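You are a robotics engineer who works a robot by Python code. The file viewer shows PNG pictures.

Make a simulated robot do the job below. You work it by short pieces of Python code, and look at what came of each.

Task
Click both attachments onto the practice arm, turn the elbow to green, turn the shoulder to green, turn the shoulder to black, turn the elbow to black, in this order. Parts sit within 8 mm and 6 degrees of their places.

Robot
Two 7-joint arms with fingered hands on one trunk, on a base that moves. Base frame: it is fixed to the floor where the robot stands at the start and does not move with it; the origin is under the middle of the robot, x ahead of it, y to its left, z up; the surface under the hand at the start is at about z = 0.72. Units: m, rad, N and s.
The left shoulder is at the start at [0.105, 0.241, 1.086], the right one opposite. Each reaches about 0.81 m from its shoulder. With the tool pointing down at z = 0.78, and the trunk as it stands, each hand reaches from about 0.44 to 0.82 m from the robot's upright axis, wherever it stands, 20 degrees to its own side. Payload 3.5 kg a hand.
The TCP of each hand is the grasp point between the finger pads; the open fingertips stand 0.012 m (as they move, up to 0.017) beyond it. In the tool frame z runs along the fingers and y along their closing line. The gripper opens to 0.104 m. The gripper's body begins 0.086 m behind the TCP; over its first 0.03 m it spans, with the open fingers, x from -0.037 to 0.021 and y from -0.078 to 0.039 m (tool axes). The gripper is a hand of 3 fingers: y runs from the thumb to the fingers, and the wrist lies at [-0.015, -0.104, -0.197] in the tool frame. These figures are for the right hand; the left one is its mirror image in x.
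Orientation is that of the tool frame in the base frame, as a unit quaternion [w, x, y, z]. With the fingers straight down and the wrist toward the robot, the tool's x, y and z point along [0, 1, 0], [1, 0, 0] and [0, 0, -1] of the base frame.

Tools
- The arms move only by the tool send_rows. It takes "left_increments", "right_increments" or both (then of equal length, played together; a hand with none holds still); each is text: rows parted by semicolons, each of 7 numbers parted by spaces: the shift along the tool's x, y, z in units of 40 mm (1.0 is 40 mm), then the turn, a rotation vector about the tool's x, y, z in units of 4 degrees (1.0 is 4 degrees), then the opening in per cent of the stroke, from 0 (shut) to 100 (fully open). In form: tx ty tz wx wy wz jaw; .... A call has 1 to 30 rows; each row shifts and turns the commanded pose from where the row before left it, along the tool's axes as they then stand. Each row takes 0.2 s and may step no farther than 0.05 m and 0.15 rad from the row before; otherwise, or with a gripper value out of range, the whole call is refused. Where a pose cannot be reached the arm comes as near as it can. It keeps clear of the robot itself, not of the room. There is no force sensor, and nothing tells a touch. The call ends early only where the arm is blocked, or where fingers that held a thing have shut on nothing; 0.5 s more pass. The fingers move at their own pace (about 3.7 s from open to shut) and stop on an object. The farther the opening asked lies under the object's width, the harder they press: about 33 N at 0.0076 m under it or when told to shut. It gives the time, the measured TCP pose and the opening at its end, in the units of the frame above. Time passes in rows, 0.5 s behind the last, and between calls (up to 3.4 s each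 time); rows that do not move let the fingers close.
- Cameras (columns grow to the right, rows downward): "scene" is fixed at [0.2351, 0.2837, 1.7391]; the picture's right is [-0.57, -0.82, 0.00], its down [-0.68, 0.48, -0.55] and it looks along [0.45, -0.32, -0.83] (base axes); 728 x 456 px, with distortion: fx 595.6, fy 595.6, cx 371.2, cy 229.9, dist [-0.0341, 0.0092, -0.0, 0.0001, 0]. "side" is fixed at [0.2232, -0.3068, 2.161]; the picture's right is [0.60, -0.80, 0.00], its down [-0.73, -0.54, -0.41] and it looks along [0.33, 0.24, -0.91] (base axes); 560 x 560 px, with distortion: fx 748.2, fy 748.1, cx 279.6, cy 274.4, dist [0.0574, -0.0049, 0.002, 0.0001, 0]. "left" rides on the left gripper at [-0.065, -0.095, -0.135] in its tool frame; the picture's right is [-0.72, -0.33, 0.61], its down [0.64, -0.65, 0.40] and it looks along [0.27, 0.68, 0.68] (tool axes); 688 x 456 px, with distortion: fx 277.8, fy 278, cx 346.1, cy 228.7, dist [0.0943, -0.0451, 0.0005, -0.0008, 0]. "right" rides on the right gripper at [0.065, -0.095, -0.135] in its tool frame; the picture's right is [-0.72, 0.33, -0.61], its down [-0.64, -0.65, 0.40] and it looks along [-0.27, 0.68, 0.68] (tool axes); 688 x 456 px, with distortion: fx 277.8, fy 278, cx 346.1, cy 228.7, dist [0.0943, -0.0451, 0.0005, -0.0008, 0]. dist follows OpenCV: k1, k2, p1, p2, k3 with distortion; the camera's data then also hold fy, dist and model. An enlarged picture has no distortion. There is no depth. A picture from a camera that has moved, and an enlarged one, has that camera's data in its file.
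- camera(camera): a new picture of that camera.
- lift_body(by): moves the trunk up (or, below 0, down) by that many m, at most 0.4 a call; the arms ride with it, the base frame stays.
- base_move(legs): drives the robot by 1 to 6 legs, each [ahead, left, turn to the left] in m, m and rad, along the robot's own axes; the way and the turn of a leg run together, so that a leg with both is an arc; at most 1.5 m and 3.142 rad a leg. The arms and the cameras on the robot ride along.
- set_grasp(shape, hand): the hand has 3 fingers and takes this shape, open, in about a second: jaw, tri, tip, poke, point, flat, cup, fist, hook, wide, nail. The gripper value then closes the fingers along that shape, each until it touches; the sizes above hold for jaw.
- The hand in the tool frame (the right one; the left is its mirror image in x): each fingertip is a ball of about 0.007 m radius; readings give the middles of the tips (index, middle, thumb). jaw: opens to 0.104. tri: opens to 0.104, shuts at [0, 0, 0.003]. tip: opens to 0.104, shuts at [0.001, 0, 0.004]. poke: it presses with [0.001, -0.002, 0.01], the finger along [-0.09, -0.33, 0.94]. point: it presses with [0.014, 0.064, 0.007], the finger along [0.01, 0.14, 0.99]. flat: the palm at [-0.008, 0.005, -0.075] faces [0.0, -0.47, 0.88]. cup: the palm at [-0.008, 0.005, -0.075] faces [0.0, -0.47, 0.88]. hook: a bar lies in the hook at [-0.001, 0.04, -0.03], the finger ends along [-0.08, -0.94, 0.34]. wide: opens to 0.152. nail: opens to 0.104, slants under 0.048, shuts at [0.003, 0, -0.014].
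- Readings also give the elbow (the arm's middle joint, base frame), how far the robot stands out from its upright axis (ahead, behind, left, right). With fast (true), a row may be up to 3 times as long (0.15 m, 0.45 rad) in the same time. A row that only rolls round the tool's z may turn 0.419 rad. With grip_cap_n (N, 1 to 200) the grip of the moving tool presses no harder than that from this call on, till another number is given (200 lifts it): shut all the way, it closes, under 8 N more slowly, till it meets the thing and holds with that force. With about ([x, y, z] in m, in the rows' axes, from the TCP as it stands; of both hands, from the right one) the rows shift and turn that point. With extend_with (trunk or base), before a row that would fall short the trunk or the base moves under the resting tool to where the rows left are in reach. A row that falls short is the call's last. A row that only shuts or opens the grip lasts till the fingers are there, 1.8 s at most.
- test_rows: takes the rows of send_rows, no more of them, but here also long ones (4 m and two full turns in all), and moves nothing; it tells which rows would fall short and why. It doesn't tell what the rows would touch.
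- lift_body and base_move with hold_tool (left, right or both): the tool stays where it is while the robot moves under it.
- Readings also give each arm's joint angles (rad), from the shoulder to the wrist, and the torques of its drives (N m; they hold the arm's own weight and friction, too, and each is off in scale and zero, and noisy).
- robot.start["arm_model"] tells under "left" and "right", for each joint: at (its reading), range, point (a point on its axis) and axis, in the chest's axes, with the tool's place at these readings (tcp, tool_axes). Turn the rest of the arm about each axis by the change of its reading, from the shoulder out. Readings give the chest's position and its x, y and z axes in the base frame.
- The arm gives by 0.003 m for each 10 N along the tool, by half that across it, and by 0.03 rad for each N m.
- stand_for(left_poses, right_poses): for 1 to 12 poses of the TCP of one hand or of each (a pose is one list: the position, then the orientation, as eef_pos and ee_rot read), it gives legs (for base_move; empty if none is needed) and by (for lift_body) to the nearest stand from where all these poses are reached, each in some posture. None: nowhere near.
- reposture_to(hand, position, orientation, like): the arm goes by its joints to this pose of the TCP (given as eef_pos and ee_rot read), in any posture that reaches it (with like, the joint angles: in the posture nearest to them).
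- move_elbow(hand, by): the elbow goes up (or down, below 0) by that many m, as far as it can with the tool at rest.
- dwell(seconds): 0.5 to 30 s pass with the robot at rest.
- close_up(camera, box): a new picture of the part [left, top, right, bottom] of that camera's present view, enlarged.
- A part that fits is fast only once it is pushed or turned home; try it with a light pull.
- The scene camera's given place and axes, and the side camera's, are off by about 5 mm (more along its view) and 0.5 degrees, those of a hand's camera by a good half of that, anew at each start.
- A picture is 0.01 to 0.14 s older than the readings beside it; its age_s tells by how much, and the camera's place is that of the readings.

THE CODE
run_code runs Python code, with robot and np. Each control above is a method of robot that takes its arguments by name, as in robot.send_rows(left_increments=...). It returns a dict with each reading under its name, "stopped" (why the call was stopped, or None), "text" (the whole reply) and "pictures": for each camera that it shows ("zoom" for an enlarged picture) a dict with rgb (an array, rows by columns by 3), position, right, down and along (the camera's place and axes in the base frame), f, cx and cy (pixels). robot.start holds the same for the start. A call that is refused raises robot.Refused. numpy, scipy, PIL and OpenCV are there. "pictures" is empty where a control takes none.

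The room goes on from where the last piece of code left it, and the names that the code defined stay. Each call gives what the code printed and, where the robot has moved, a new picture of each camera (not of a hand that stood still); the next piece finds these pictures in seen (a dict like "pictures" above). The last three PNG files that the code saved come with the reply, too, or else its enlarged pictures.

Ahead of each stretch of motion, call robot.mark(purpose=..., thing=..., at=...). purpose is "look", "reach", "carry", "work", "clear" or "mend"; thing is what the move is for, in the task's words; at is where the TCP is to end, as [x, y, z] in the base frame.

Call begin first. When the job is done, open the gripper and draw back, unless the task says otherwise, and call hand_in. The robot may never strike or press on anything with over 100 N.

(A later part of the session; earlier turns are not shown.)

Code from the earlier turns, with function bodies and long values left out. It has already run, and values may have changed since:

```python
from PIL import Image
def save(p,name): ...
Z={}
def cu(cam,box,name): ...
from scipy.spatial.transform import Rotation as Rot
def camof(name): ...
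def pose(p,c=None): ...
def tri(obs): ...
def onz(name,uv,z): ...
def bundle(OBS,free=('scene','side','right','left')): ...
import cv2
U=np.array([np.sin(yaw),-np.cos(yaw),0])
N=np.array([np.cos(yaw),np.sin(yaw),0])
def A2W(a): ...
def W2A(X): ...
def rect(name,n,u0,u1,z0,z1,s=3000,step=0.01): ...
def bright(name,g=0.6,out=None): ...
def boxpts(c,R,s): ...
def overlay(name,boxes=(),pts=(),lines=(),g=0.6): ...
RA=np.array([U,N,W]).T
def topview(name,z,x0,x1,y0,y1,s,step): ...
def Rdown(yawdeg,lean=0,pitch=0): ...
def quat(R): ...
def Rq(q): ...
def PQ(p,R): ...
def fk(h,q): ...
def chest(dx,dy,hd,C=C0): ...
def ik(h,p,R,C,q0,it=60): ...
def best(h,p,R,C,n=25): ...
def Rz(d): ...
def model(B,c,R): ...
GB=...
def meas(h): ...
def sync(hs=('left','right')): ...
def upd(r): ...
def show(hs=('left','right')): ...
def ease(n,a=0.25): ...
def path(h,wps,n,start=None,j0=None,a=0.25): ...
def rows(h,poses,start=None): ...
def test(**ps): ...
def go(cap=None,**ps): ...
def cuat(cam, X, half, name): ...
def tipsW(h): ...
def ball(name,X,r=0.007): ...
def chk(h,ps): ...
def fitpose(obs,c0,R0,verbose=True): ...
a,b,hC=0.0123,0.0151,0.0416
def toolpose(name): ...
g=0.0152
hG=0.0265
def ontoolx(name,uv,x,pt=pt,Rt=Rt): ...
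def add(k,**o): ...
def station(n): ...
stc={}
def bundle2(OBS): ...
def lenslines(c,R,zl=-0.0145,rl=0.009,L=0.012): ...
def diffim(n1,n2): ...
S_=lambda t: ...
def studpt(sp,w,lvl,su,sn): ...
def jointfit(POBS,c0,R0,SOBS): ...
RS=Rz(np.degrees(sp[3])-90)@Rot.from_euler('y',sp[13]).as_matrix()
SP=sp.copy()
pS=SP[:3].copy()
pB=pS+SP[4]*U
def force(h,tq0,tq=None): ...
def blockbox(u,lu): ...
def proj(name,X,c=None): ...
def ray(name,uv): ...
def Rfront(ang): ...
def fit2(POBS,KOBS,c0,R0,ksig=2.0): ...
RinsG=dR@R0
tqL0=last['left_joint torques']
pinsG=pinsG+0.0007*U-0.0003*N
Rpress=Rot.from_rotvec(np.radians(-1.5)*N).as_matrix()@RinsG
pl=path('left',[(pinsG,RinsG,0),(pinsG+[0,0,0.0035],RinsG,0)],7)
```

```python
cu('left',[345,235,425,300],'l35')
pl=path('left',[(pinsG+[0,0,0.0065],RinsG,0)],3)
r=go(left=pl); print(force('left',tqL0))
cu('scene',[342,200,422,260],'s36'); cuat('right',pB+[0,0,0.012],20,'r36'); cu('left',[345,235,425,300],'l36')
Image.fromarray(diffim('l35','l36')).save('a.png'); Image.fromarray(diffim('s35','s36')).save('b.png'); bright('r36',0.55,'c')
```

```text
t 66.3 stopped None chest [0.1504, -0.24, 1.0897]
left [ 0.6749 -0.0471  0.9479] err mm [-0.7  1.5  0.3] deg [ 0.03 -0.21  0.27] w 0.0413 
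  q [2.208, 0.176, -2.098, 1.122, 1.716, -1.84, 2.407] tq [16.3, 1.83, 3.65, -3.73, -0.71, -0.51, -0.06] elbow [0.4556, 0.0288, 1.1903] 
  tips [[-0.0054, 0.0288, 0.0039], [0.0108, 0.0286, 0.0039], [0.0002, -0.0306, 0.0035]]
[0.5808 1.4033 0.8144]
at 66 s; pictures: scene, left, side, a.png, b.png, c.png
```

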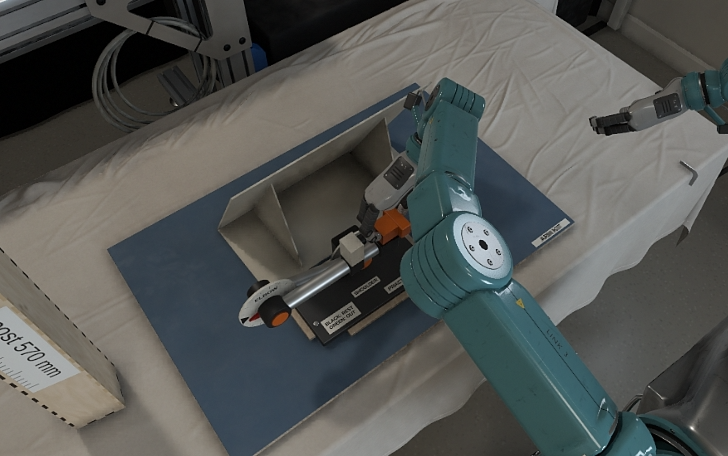

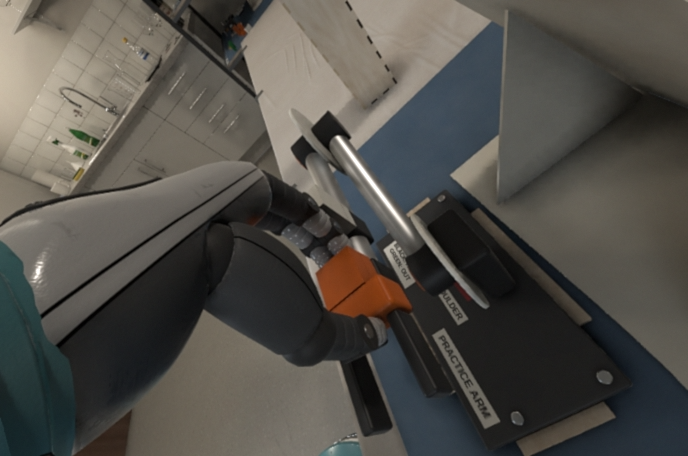

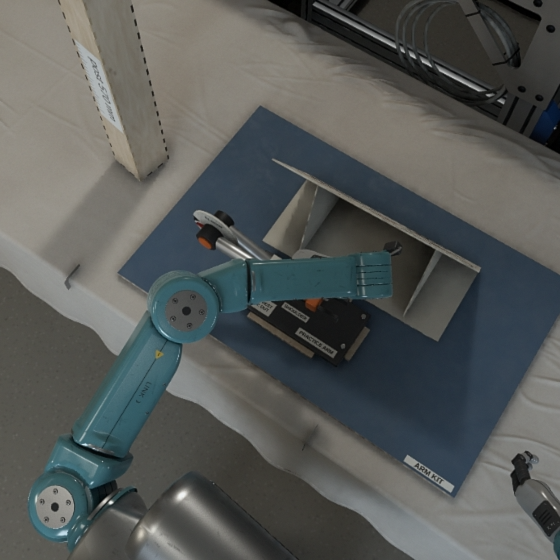

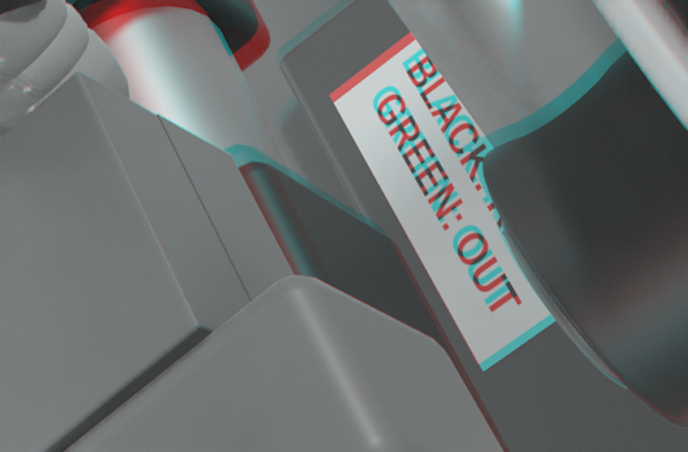

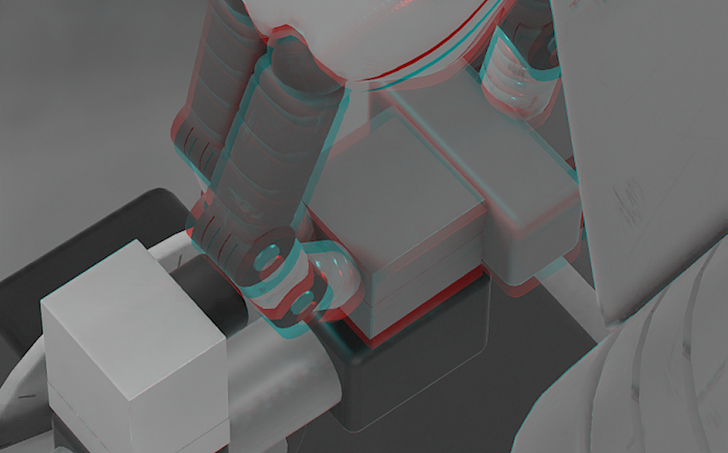

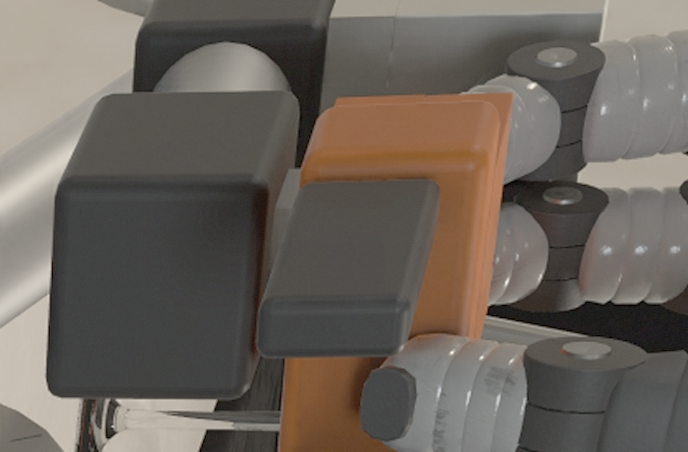

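```python
def shift(n1,n2,box):
    A_=np.asarray(Z[n1]['rgb']).astype(np.float32).mean(2); B_=np.asarray(Z[n2]['rgb']).astype(np.float32).mean(2)
    x0,y0,x1,y1=box; T=A_[y0:y1,x0:x1]; m=cv2.matchTemplate(B_,T,cv2.TM_CCOEFF_NORMED); yy,xx=np.unravel_index(m.argmax(),m.shape)
    Wm=np.array([[1,0,xx],[0,1,yy]],np.float32)
    _,Wm=cv2.findTransformECC(T,B_,Wm,cv2.MOTION_TRANSLATION,(3,100,1e-6),None,3); return Wm[:,2]-[x0,y0]
print('px per mm z',proj('s31',pS+[0,0,hC+0.001])-proj('s31',pS+[0,0,hC]),'u',proj('s31',pB+0.001*U)-proj('s31',pB),'n',proj('s31',pB+0.001*N)-proj('s31',pB))
for n in ['s31','s32','s33','s34','s35','s36']:
    print(n,'C',shift('s32',n,(60,330,220,430)).round(2),'block',shift('s32',n,(330,385,500,445)).round(2),'G',shift('s32',n,(385,170,560,270)).round(2),'post',shift('s32',n,(60,180,175,235)).round(2))
```

```text
px per mm z [-0.1361 -2.6218] u [ 3.6206 -2.3046] n [-2.7978 -3.0543]
s31 C [ 0.12 -0.13] block [ 0.07 -0.01] G [ -2.51 -16.66] post [-0.01 -0.06]
s32 C [ 0.   -0.01] block [0.   0.01] G [-0.02 -0.  ] post [-0.09 -0.01]
s33 C [-0.61 -0.76] block [ 0.03 -1.45] G [ 0.51 -5.97] post [-0.18  0.03]
s34 C [-0.25  0.1 ] block [-0.13  0.12] G [ 0.3  -0.48] post [-0.22  0.07]
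s35 C [-1.64 -1.61] block [-0.13 -2.86] G [-0.49 -4.44] post [-0.32  0.07]
s36 C [-1.85 -2.09] block [-0.11 -3.67] G [ -2.23 -15.65] post [-0.34  0.06]
at 66 s; pictures: none, as the robot has not moved
```

```python
stc[station('l24')]=stc[station('l19')]
print('l px/mm z',proj('l24',pS+[0,0,0.001])-proj('l24',pS))
for nm,bx_ in dict(dial=(0,170,80,290),label=(480,350,600,445),tube=(120,345,320,430),Ctop=(90,5,330,135)).items():
    print(nm,shift('l24','l25',bx_).round(2), shift('l24','l19',bx_).round(2) if nm!='Ctop' else '')
print('d px/mm z',proj('d24',pB+[0,0,0.001])-proj('d24',pB))
for nm,bx_ in dict(stud=(320,285,420,370),dial=(400,210,500,300),Ctop=(140,110,245,190)).items():
    print(nm,shift('d24','d25',bx_).round(2),shift('d24','d23',bx_).round(2))
print('r px/mm z',proj('r24',pS+[0,0,0.001])-proj('r24',pS))
for nm,bx_ in dict(block=(100,60,260,240),C=(335,125,470,290),cleat=(5,50,110,170)).items(): print(nm,shift('r24','r25',bx_).round(2))
# depth of the gripper attachment while pressed
ims=[]
for n in ['r32','r34']:
    sh=shift('r30',n,(30,100,170,400))
    Z['r_tmp']=dict(Z['r30']); Z['r_tmp']['rgb']=Z[n]['rgb']; Z['r_tmp']['cx']=Z['r30']['cx']+sh[0]; Z['r_tmp']['cy']=Z['r30']['cy']+sh[1]
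    print(n,sh,proj('r_tmp',pB+RS@[-g,-g,0]),proj('r_tmp',pB+RS@[-g,-g,hG]))
    ims.append(overlay('r_tmp',model(GB[:1],pB+[0,0,hG],RS),g=0.5))
print(proj('r30',pB+RS@[-g,-g,0.0135]),proj('r30',pB+RS@[-g,-g,hG+0.0135]))
Image.fromarray(np.hstack(ims)).save('a.png')
Image.fromarray(np.hstack([cv2.resize(overlay(n,g=0.45)[230:400,300:560],None,fx=2.7,fy=2.7,interpolation=cv2.INTER_CUBIC) for n in['s32','s34']])).save('b.png')
```

```text
l px/mm z [ 0.3307 -4.2905]
dial [ 2.88 -0.98] [ 0.39 -0.32]
label [ 2.61 -0.48] [ 0.31 -0.23]
tube [ 4.3  -1.31] [ 0.5  -0.09]
Ctop [ 4.2  -1.64] 
d px/mm z [ 0.1113 -1.2652]
stud [ 0.01 -0.03] [0.03 0.  ]
dial [-0.02 -0.  ] [ 0.03 -0.  ]
Ctop [-0.05  0.08] [-0.21 -5.61]
r px/mm z [5.9483 1.5204]
block [-3.18 -2.73]
C [-4.51 -4.54]
cleat [0.54 1.43]
r32 [ 7.5299 -8.8933] [299.1894  92.1683] [477.3206  89.2432]
r34 [  5.6374 -18.3688] [297.2969  82.6928] [475.4281  79.7677]
[381.7203  99.5827] [562.6783  96.6112]
at 66 s; pictures: a.png, b.png
```

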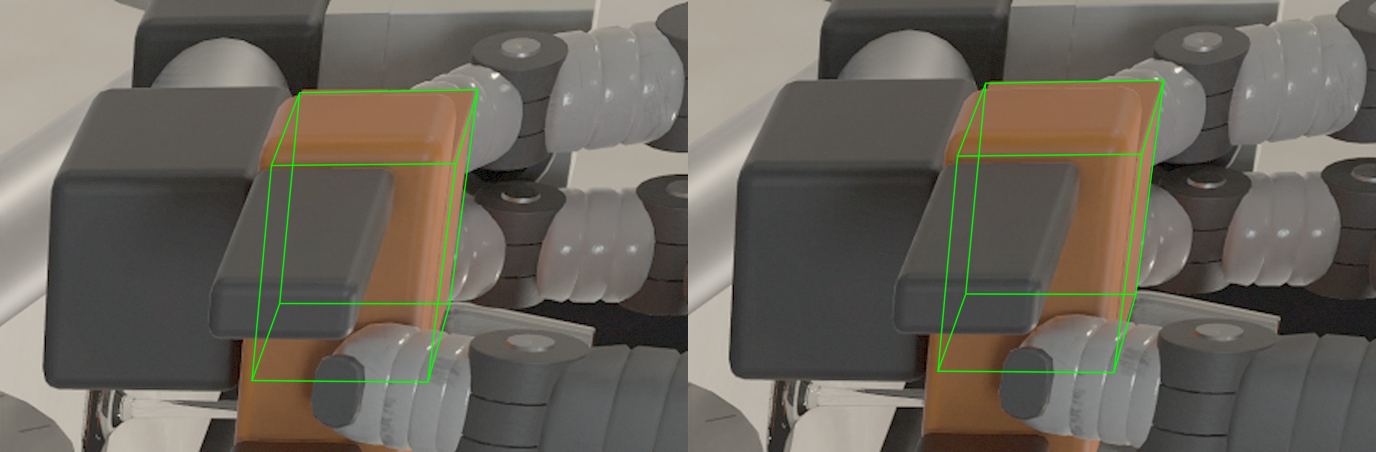

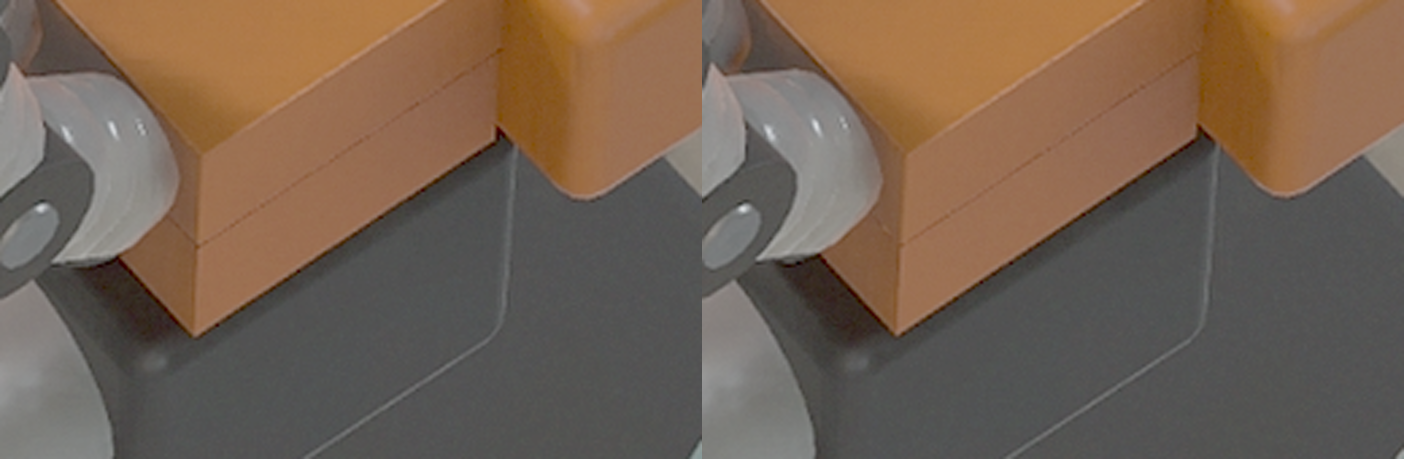

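```python
robot.mark(purpose='work',thing='gripper attachment',at=[float(v) for v in pinsG])
pl=path('left',[(pinsG+[0,0,0.032],RinsG,0)],6)
t=test(left=pl)
if t['text'].startswith('every'):
    r=go(cap=30,left=pl); print(force('left',tqL0))
    cu('left',[300,230,450,360],'l37'); cu('scene',[362,195,422,245],'s37'); cuat('right',pB+[0,0,0.02],22,'r37')
    Image.fromarray(diffim('l31','l37')).save('a.png'); bright('s37',0.55,'b'); bright('r37',0.55,'c')
```

```text
every row is in reach
left fingertips at the last pose, as now bent (base frame): [[0.679, -0.018, 0.969], [0.663, -0.019, 0.969], [0.677, -0.078, 0.971]]
t 67.8 stopped None chest [0.1504, -0.2399, 1.0897]
left [ 0.6758 -0.0474  0.9744] err mm [0.2 1.2 1.3] deg [ 0.03 -0.21  0.27] w 0.0403 
  q [2.243, 0.173, -2.077, 1.094, 1.719, -1.883, 2.367] tq [15.71, 0.14, 4.12, -3.37, -0.35, -0.45, -0.05] elbow [0.449, 0.028, 1.199] 
  tips [[-0.006, 0.0291, 0.0038], [0.0102, 0.03, 0.0038], [0.0002, -0.0306, 0.0035]]
[-0.4077 -0.3182  0.5612]
at 68 s; pictures: scene, left, side, a.png, b.png, c.png
```

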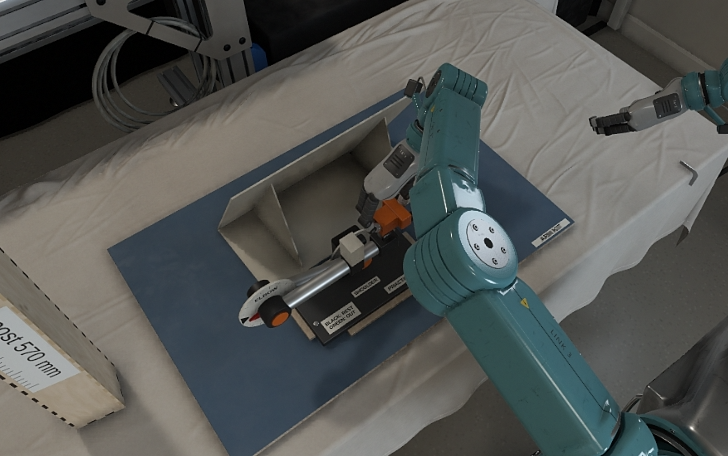

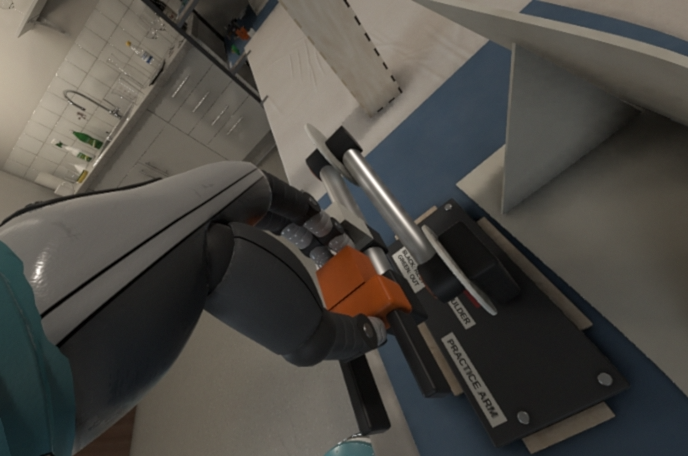

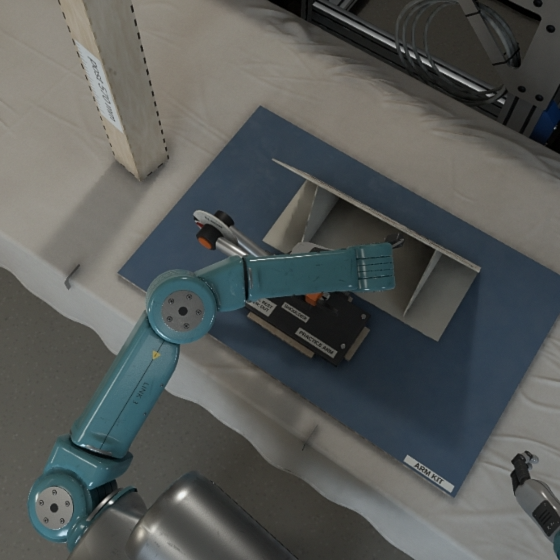

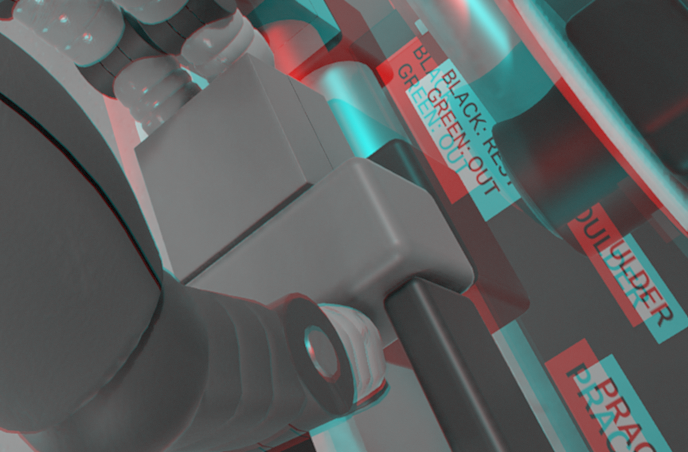

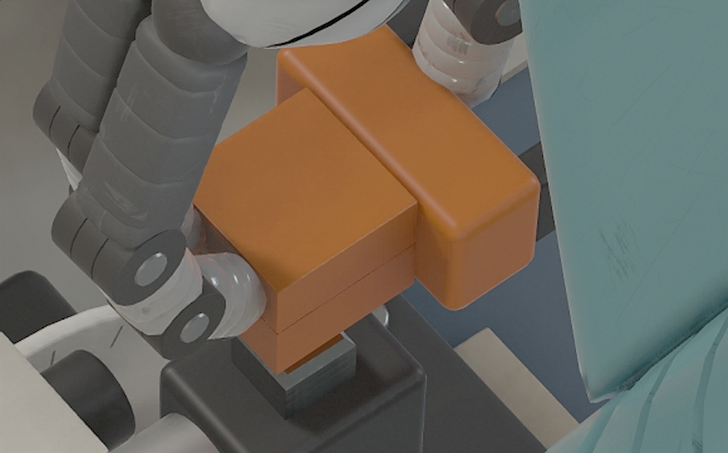

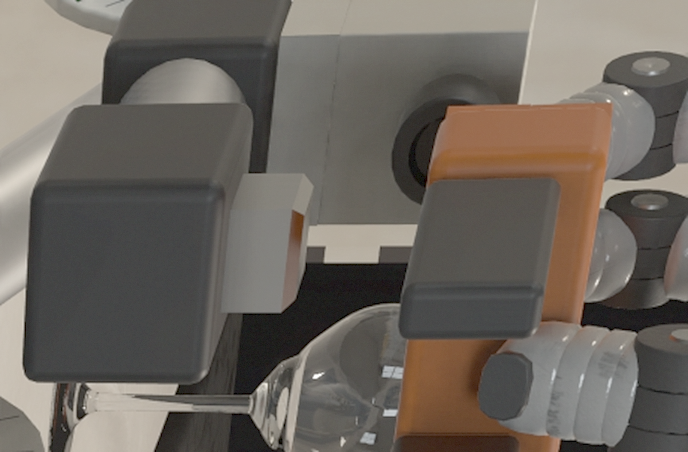

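```python
up=np.array([0,0,0.0014])
KO=[('r37',studpt(SP,'B','o',-1,-1)+up,(304,173)),('r37',studpt(SP,'B','o',1,1)+up,(281,313)),('r37',studpt(SP,'B','t',-1,-1)+up,(314,186))]
PO=[('s37',[g,g,0],(306,87)),('s37',[g,-g,0],(417,201)),('s37',[-g,-g,0],(277,290)),('s37',[-g,-g,-hG],(276,374)),('s37',[g,-g,-hG],(414,283)),('r37',[-g,-g,-hG],(447,106)),('r37',[-g,-g,0],(613,103))]
c,R,new=fit2(PO,KO,pB+[0,0,0.058],RA,1.0)
e=RS.T@(c-R[:,2]*hG-pB); print('bottom rel stud mm',1000*e,'rot',np.degrees(Rot.from_matrix(RS.T@R).as_rotvec()))
if np.hypot(e[0],e[1])<0.0013:
    pinsG=pinsG-0.6*(e[0]*U+e[1]*N)
    Rpress=Rot.from_rotvec(np.radians(-2.6)*N).as_matrix()@RinsG
    pl=path('left',[(pinsG+[0,0,0.016],RinsG,0),(pinsG,RinsG,0),(pinsG+[0,0,-0.0145],Rpress,0)],18,a=0.15); pl+=[pl[-1]]*2
    r=go(left=pl); print(force('left',tqL0))
    cu('scene',[342,200,422,260],'s38'); cuat('right',pB+[0,0,0.012],20,'r38')
    def rep(n): print(n,'C',shift('s32',n,(60,330,220,430)).round(2),'block',shift('s32',n,(330,385,500,445)).round(2),'G',shift('s32',n,(385,170,560,270)).round(2))
    rep('s38'); bright('r38'); bright('s38')
```

```text
res [-0.3  0.7 -0.3 -1.3  0.3 -0.   0.9  0.  -1.2 -1.3 -0.   0.4  1.5 -0.1 -0.9  1.4 -1.1  0.6  1.5 -0.3]
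sd [0.1451 0.1474 0.2074 0.4157 0.3488 0.3207]
[array([-0.0004, -0.0009, -0.0007,  0.0021, -0.0001, -0.0007])]
bottom rel stud mm [-0.8285  0.0821 32.6928] rot [-0.1213 -1.2097  0.4443]
t 71.9 stopped None chest [0.1489, -0.242, 1.0911]
left [ 0.6749 -0.0483  0.9421] err mm [-0.6  0.8 15.5] deg [ 2.99 -0.56  0.17] w 0.04 
  q [2.192, 0.178, -2.101, 1.134, 1.703, -1.826, 2.426] tq [1.34, 3.09, -0.86, -0.38, 1.69, 1.14, -0.31] elbow [0.4531, 0.0297, 1.1839] 
  tips [[-0.006, 0.0291, 0.0038], [0.0121, 0.0285, 0.0042], [-0.0008, -0.0306, 0.0029]]
[ -0.4993   3.0184 -29.2365]
s38 C [-0.41  0.25] block [-0.33  0.28] G [-0.9 -0.2]
at 72 s; pictures: scene, left, side, r38.png, s38.png
```

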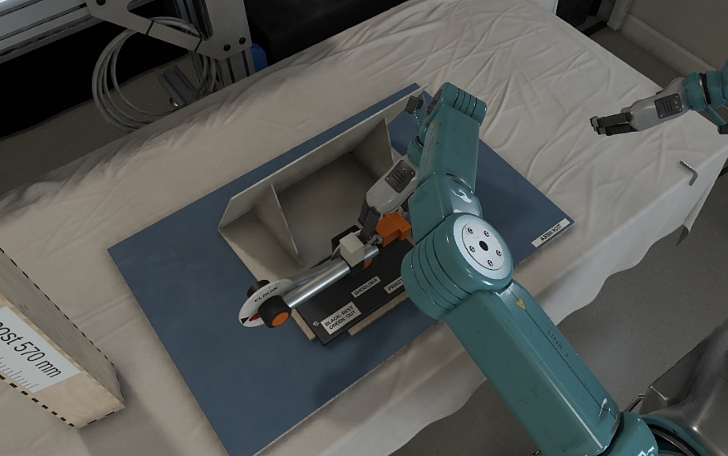

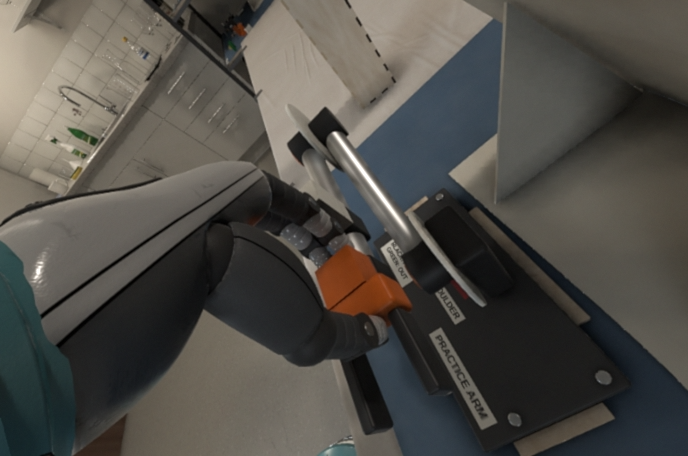

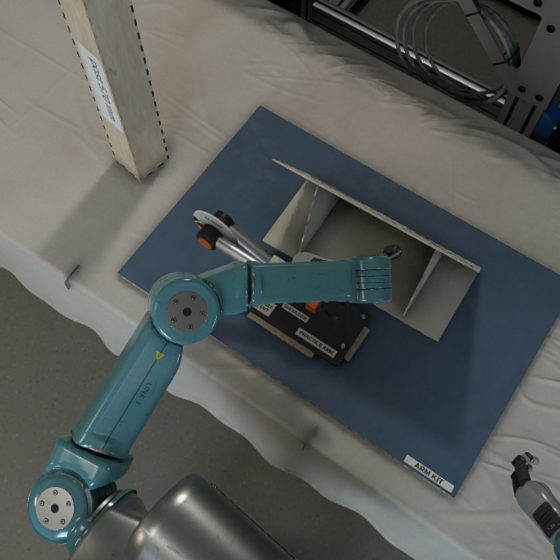

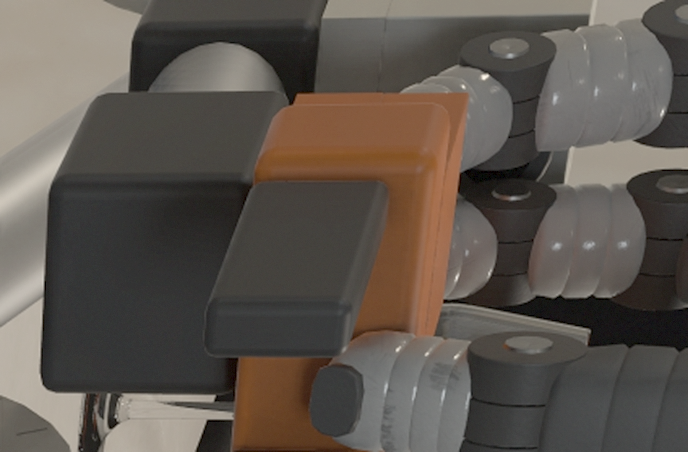

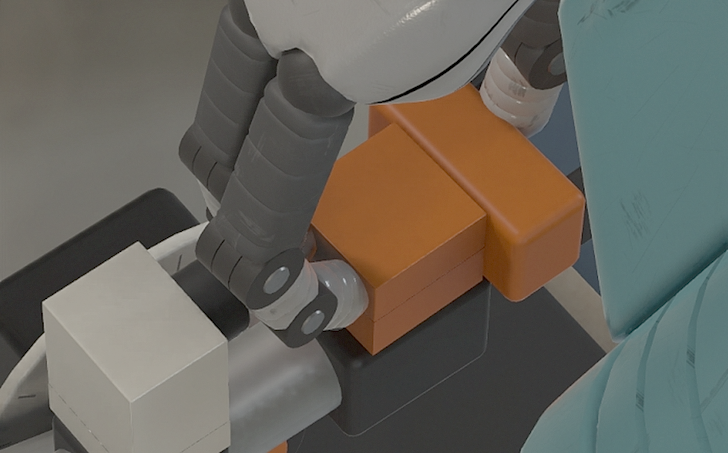

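```python
pl=path('left',[(pinsG,RinsG,0),(pinsG+[0,0,0.002],RinsG,0)],9)
r=go(left=pl); print(force('left',tqL0))
cu('scene',[342,200,422,260],'s39'); cuat('right',pB+[0,0,0.012],20,'r39'); cu('left',[300,230,450,360],'l39')
rep('s39')
def repr_(n):
    b_=shift('r38',n,(30,100,170,400)); print(n,'finger',(shift('r38',n,(225,200,350,370))-b_).round(2),'cube',(shift('r38',n,(290,80,400,170))-b_).round(2))
for n in ['r32','r34','r35','r39']: repr_(n)
bright('r39'); bright('s39'); Image.fromarray(diffim('l37','l39')).save('a.png')
```

```text
t 74.0 stopped None chest [0.1504, -0.2395, 1.091]
left [ 0.6742 -0.0482  0.9425] err mm [-1.3  0.9 -0.6] deg [0.37 0.02 0.15] w 0.0397 
  q [2.196, 0.175, -2.096, 1.126, 1.707, -1.838, 2.414] tq [16.7, 1.18, 4.16, -4.09, -0.82, -0.7, -0.18] elbow [0.455, 0.0293, 1.1841] 
  tips [[-0.006, 0.0291, 0.0038], [0.0121, 0.0285, 0.0042], [-0.0008, -0.0306, 0.0029]]
[0.1854 1.2095 2.5945]
s39 C [-0.99 -0.26] block [-0.38 -0.5 ] G [-1.36 -1.41]
r32 finger [  2.82 -14.51] cube [ 1.2  -1.05]
r34 finger [ 1.35 -9.35] cube [2.12 0.5 ]
r35 finger [12.02 -6.79] cube [ 5.04 -1.51]
r39 finger [ 5.61 -1.02] cube [ 1.83 -1.21]
at 74 s; pictures: scene, side, r39.png, s39.png, a.png
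```

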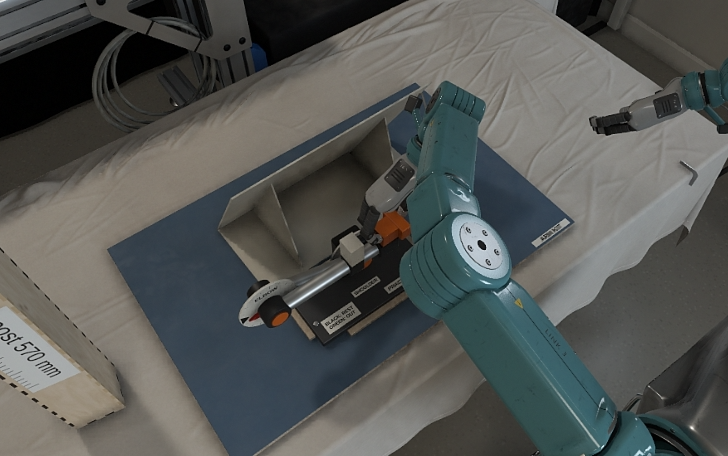

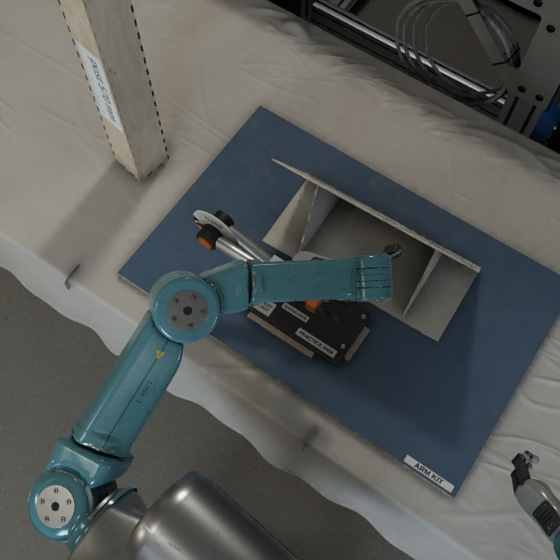

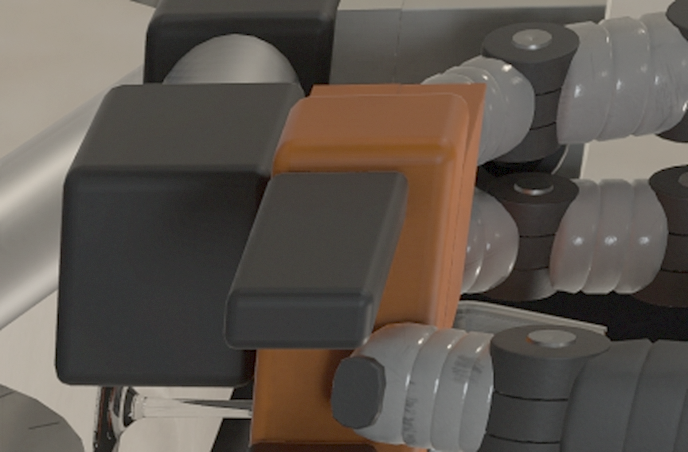

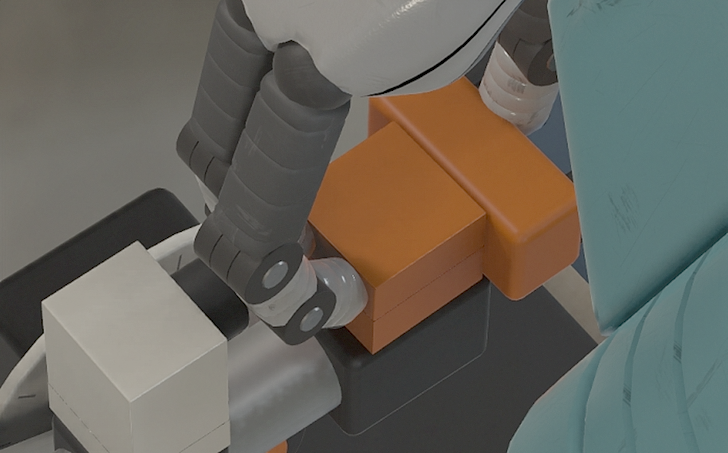

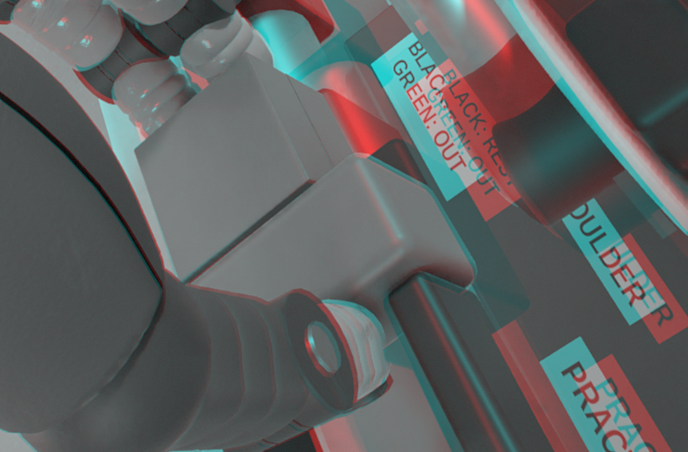

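```python
Rp=Rot.from_rotvec(-(0.004/0.214)*N).as_matrix()@RinsG
pl=path('left',[(pinsG+[0,0,0.006]-0.0006*U,Rp,0)],8)
r=go(left=pl); print(force('left',tqL0))
cu('scene',[342,200,422,260],'s40'); cuat('right',pB+[0,0,0.012],20,'r40'); cu('left',[300,230,450,360],'l40')
rep('s40'); repr_('r40')
bright('r40'); Image.fromarray(diffim('s39','s40')).save('b.png'); Image.fromarray(diffim('l39','l40')).save('a.png')
```

```text
t 75.7 stopped None chest [0.1503, -0.2395, 1.0911]
left [ 0.6741 -0.0469  0.9467] err mm [-1.4  1.6 -0.4] deg [ 0.42 -0.2   0.16] w 0.0397 
  q [2.203, 0.19, -2.086, 1.134, 1.71, -1.834, 2.412] tq [17.99, 2.14, 4.08, -4.33, -1.19, -0.59, -0.1] elbow [0.4544, 0.0329, 1.1866] 
  tips [[-0.006, 0.0291, 0.0038], [0.0121, 0.0285, 0.0042], [-0.0008, -0.0306, 0.0029]]
[1.6656 1.7582 3.9743]
s40 C [-4.73 -4.66] block [-0.34 -8.64] G [ -3.67 -11.37]
r40 finger [20.32  1.55] cube [ 7.45 -4.39]
at 76 s; pictures: scene, left, side, r40.png, b.png, a.png
```

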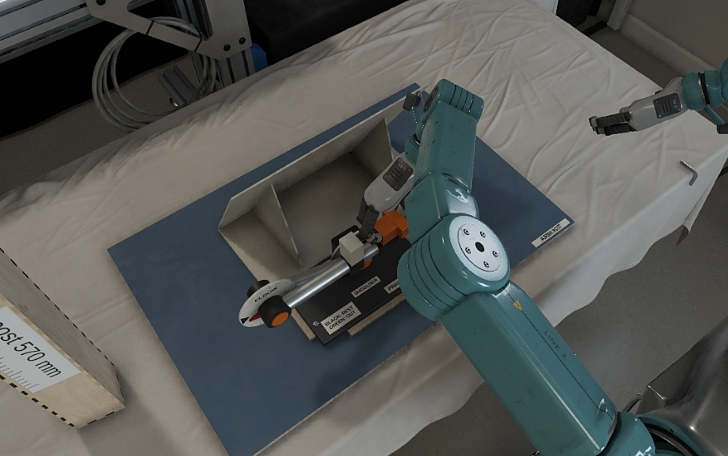

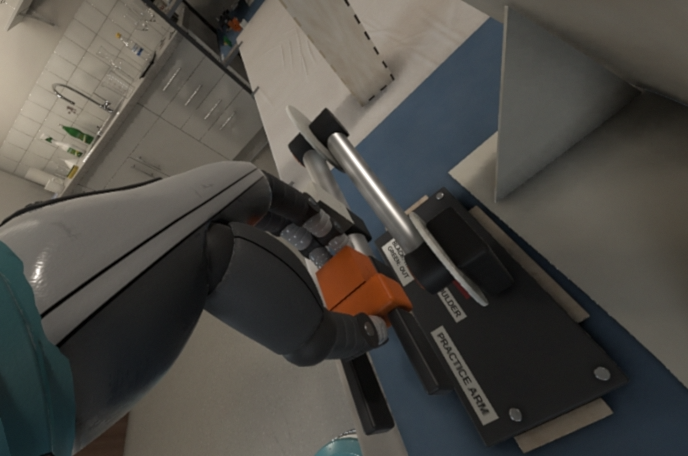

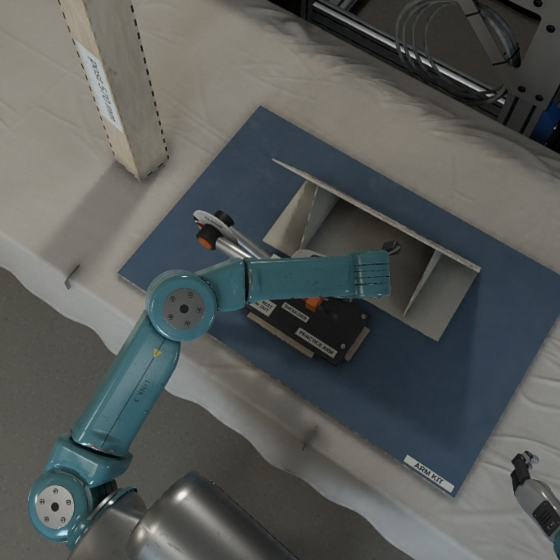

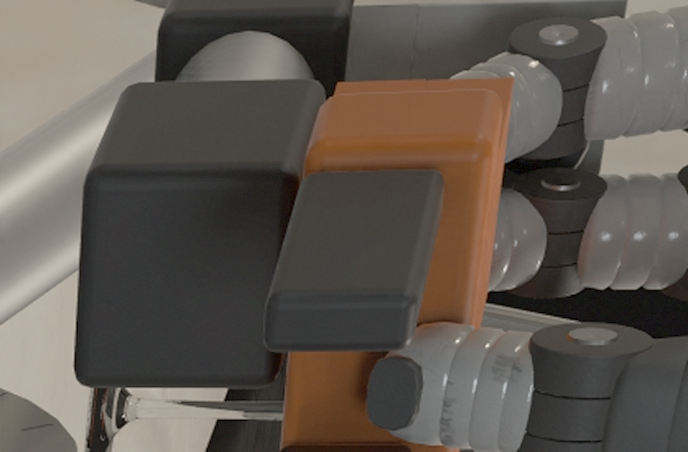

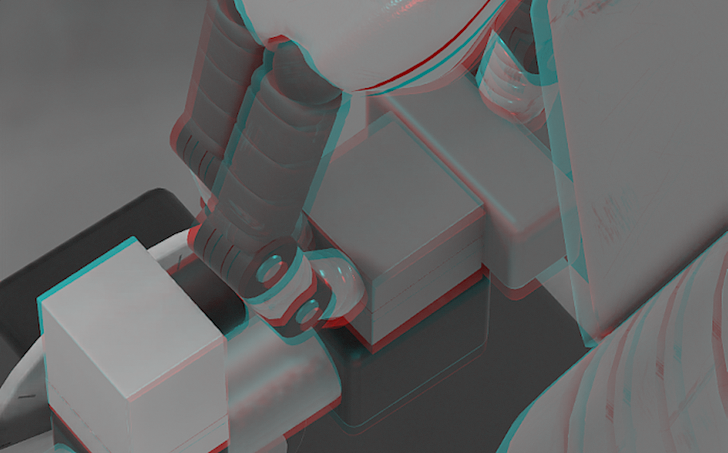

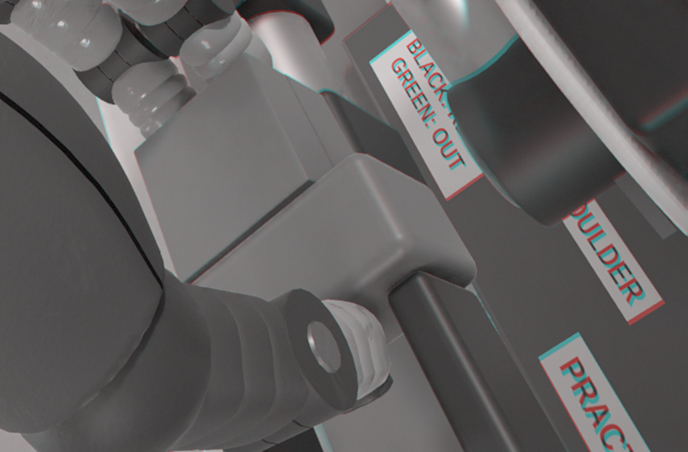

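```python
pl=path('left',[(pinsG+[0,0,0.0038]-0.0006*U,Rp,0)],4)
r=go(left=pl); print(force('left',tqL0))
cu('scene',[342,200,422,260],'s41'); cuat('right',pB+[0,0,0.012],20,'r41'); cu('left',[300,230,450,360],'l41')
rep('s40'); rep('s41'); repr_('r40'); repr_('r41')
bright('r41'); Image.fromarray(diffim('s40','s41')).save('b.png'); Image.fromarray(diffim('l40','l41')).save('a.png')
```

```text
t 76.6 stopped None chest [0.15, -0.2397, 1.0912]
left [ 0.6741 -0.0467  0.9467] err mm [-1.4  1.8  1.8] deg [ 0.42 -0.2   0.16] w 0.0395 
  q [2.203, 0.19, -2.086, 1.134, 1.709, -1.834, 2.412] tq [14.8, 1.42, 3.16, -4.02, -1.07, -0.36, -0.04] elbow [0.4544, 0.0329, 1.1866] 
  tips [[-0.0048, 0.0285, 0.0033], [0.0121, 0.0285, 0.0042], [-0.0008, -0.0306, 0.0029]]
[ 2.2159  2.7316 -1.4456]
s40 C [-4.73 -4.66] block [-0.34 -8.64] G [ -3.67 -11.37]
s41 C [-5.19 -5.  ] block [-0.39 -9.28] G [ -3.92 -12.37]
r40 finger [20.32  1.55] cube [ 7.45 -4.39]
r41 finger [19.13  3.47] cube [ 7.37 -4.25]
at 77 s; pictures: scene, side, r41.png, b.png, a.png
```

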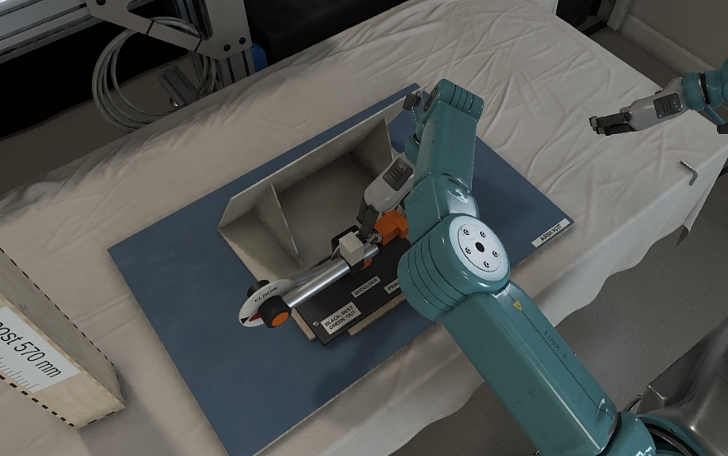

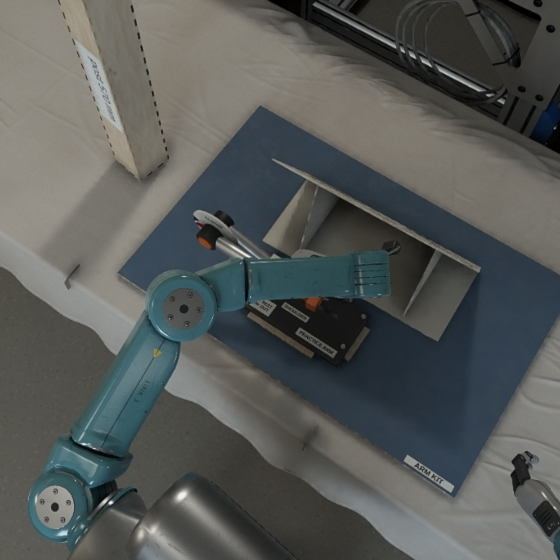

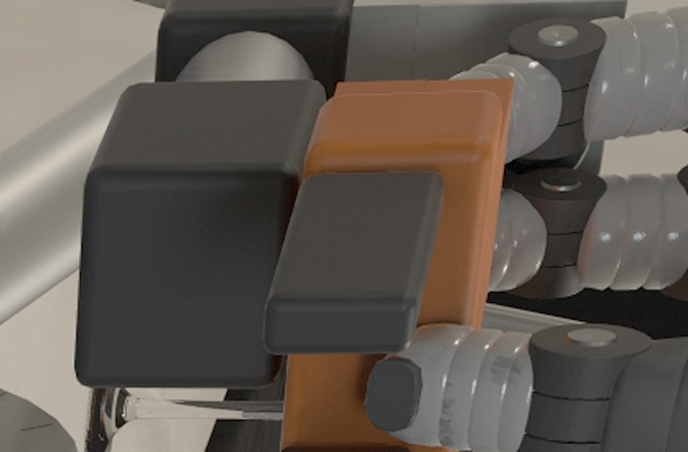

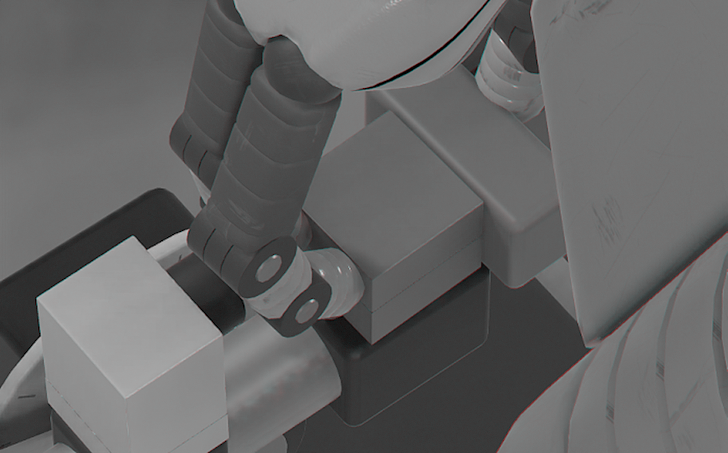

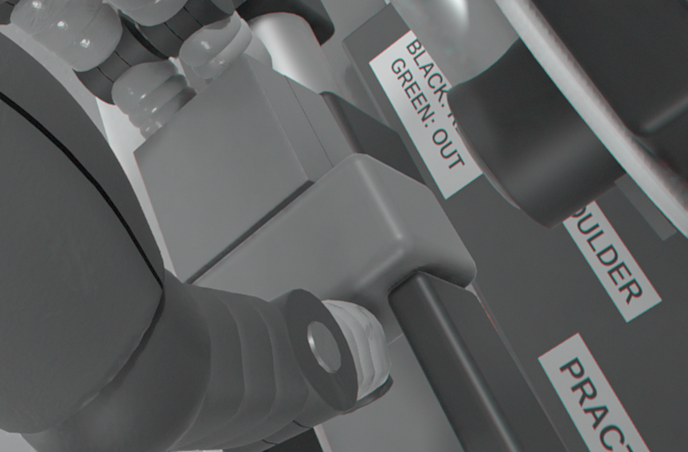

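```python
ref=Z['r38']
for n in ['r30','r31','r32','r33','r34','r35','r36','r38','r39','r40','r41']:
    p=Z[n]; s=ref['f']/p['f']; M=np.array([[s,0,ref['cx']-s*p['cx']],[0,s,ref['cy']-s*p['cy']]])
    Z[n+'w']=dict(ref); Z[n+'w']['rgb']=cv2.warpAffine(np.asarray(p['rgb']).astype(np.uint8),M,(688,452),flags=cv2.INTER_CUBIC,borderMode=cv2.BORDER_REPLICATE)
Rr=Rot.from_rotvec(-0.01*N).as_matrix(); E0=A2W([-0.1763,0,0.9025])
feat=dict(block=((35,100,170,400),pB+RS@[0.02,-0.005,-0.03]),sblock=((120,15,260,85),pS+RS@[0.012,-0.012,-0.028]),finger=((200,175,330,370),pB+RS@[0.07,-0.02,0.003]),palm=((250,98,400,170),pB+RS@[0.03,-0.025,0.0]),cubetop=((425,88,480,200),pB+RS@[0.0,-0.02,0.026]))
gain={k:(proj('r38',E0+Rr@(X-E0))-proj('r38',X))[0] for k,(bx_,X) in feat.items()}; print(gain)
for n in ['r32','r33','r34','r35','r36','r39','r40','r41']:
    out={k:shift('r38w',n+'w',bx_) for k,(bx_,X) in feat.items()}
    print(n,round(Z[n]['f']),{k:tuple(np.round(v,1).tolist()) for k,v in out.items()},'\n    deg',{k:round(float(v[0]/gain[k]*0.573),2) for k,v in out.items()})
Image.fromarray(np.vstack([np.hstack([overlay(n+'w',g=0.45)[:260,120:520] for n in ns]) for ns in(['r32','r34','r38'],['r35','r39','r41'])])).save('a.png')
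Image.fromarray(np.hstack([cv2.resize(overlay(n,g=0.45)[20:260,240:480],None,fx=1.6,fy=1.6,interpolation=cv2.INTER_CUBIC) for n in['l32','l34','l39','l41']])).save('b.png')
```

```text
{'block': np.float64(14.98528819035323), 'sblock': np.float64(9.684233550824956), 'finger': np.float64(20.93914804374674), 'palm': np.float64(17.21767446355966), 'cubetop': np.float64(15.070600579554593)}
r32 3230 {'block': (2.8, -3.5), 'sblock': (3.1, -4.3), 'finger': (5.2, -16.4), 'palm': (4.3, -8.3), 'cubetop': (4.9, -0.3)} 
    deg {'block': 0.11, 'sblock': 0.18, 'finger': 0.14, 'palm': 0.14, 'cubetop': 0.19}
r33 3273 {'block': (5.6, -8.1), 'sblock': (5.1, -8.2), 'finger': (34.6, -22.3), 'palm': (28.5, -13.9), 'cubetop': (26.6, -6.5)} 
    deg {'block': 0.21, 'sblock': 0.3, 'finger': 0.95, 'palm': 0.95, 'cubetop': 1.01}
r34 3225 {'block': (1.0, -1.6), 'sblock': (1.3, -1.2), 'finger': (2.9, -10.0), 'palm': (3.1, -4.4), 'cubetop': (4.4, 3.0)} 
    deg {'block': 0.04, 'sblock': 0.07, 'finger': 0.08, 'palm': 0.1, 'cubetop': 0.17}
r35 3230 {'block': (10.7, -7.4), 'sblock': (8.5, -8.2), 'finger': (21.3, -13.6), 'palm': (18.0, -10.8), 'cubetop': (18.1, -3.2)} 
    deg {'block': 0.41, 'sblock': 0.5, 'finger': 0.58, 'palm': 0.6, 'cubetop': 0.69}
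r36 3273 {'block': (15.1, -8.2), 'sblock': (12.1, -8.3), 'finger': (41.0, -11.4), 'palm': (53.0, -10.4), 'cubetop': (48.1, 0.1)} 
    deg {'block': 0.58, 'sblock': 0.72, 'finger': 1.12, 'palm': 1.76, 'cubetop': 1.83}
r39 3230 {'block': (3.9, -7.4), 'sblock': (3.7, -8.1), 'finger': (8.5, -8.3), 'palm': (6.7, -8.6), 'cubetop': (7.2, -7.5)} 
    deg {'block': 0.15, 'sblock': 0.22, 'finger': 0.23, 'palm': 0.22, 'cubetop': 0.27}
r40 3273 {'block': (32.1, -9.3), 'sblock': (23.5, -8.5), 'finger': (47.8, -7.1), 'palm': (43.7, -9.2), 'cubetop': (37.7, -9.4)} 
    deg {'block': 1.23, 'sblock': 1.39, 'finger': 1.31, 'palm': 1.46, 'cubetop': 1.43}
r41 3273 {'block': (32.6, -9.0), 'sblock': (23.6, -8.1), 'finger': (47.5, -5.0), 'palm': (43.9, -8.0), 'cubetop': (38.0, -9.1)} 
    deg {'block': 1.24, 'sblock': 1.39, 'finger': 1.3, 'palm': 1.46, 'cubetop': 1.44}
at 77 s; pictures: a.png, b.png
```

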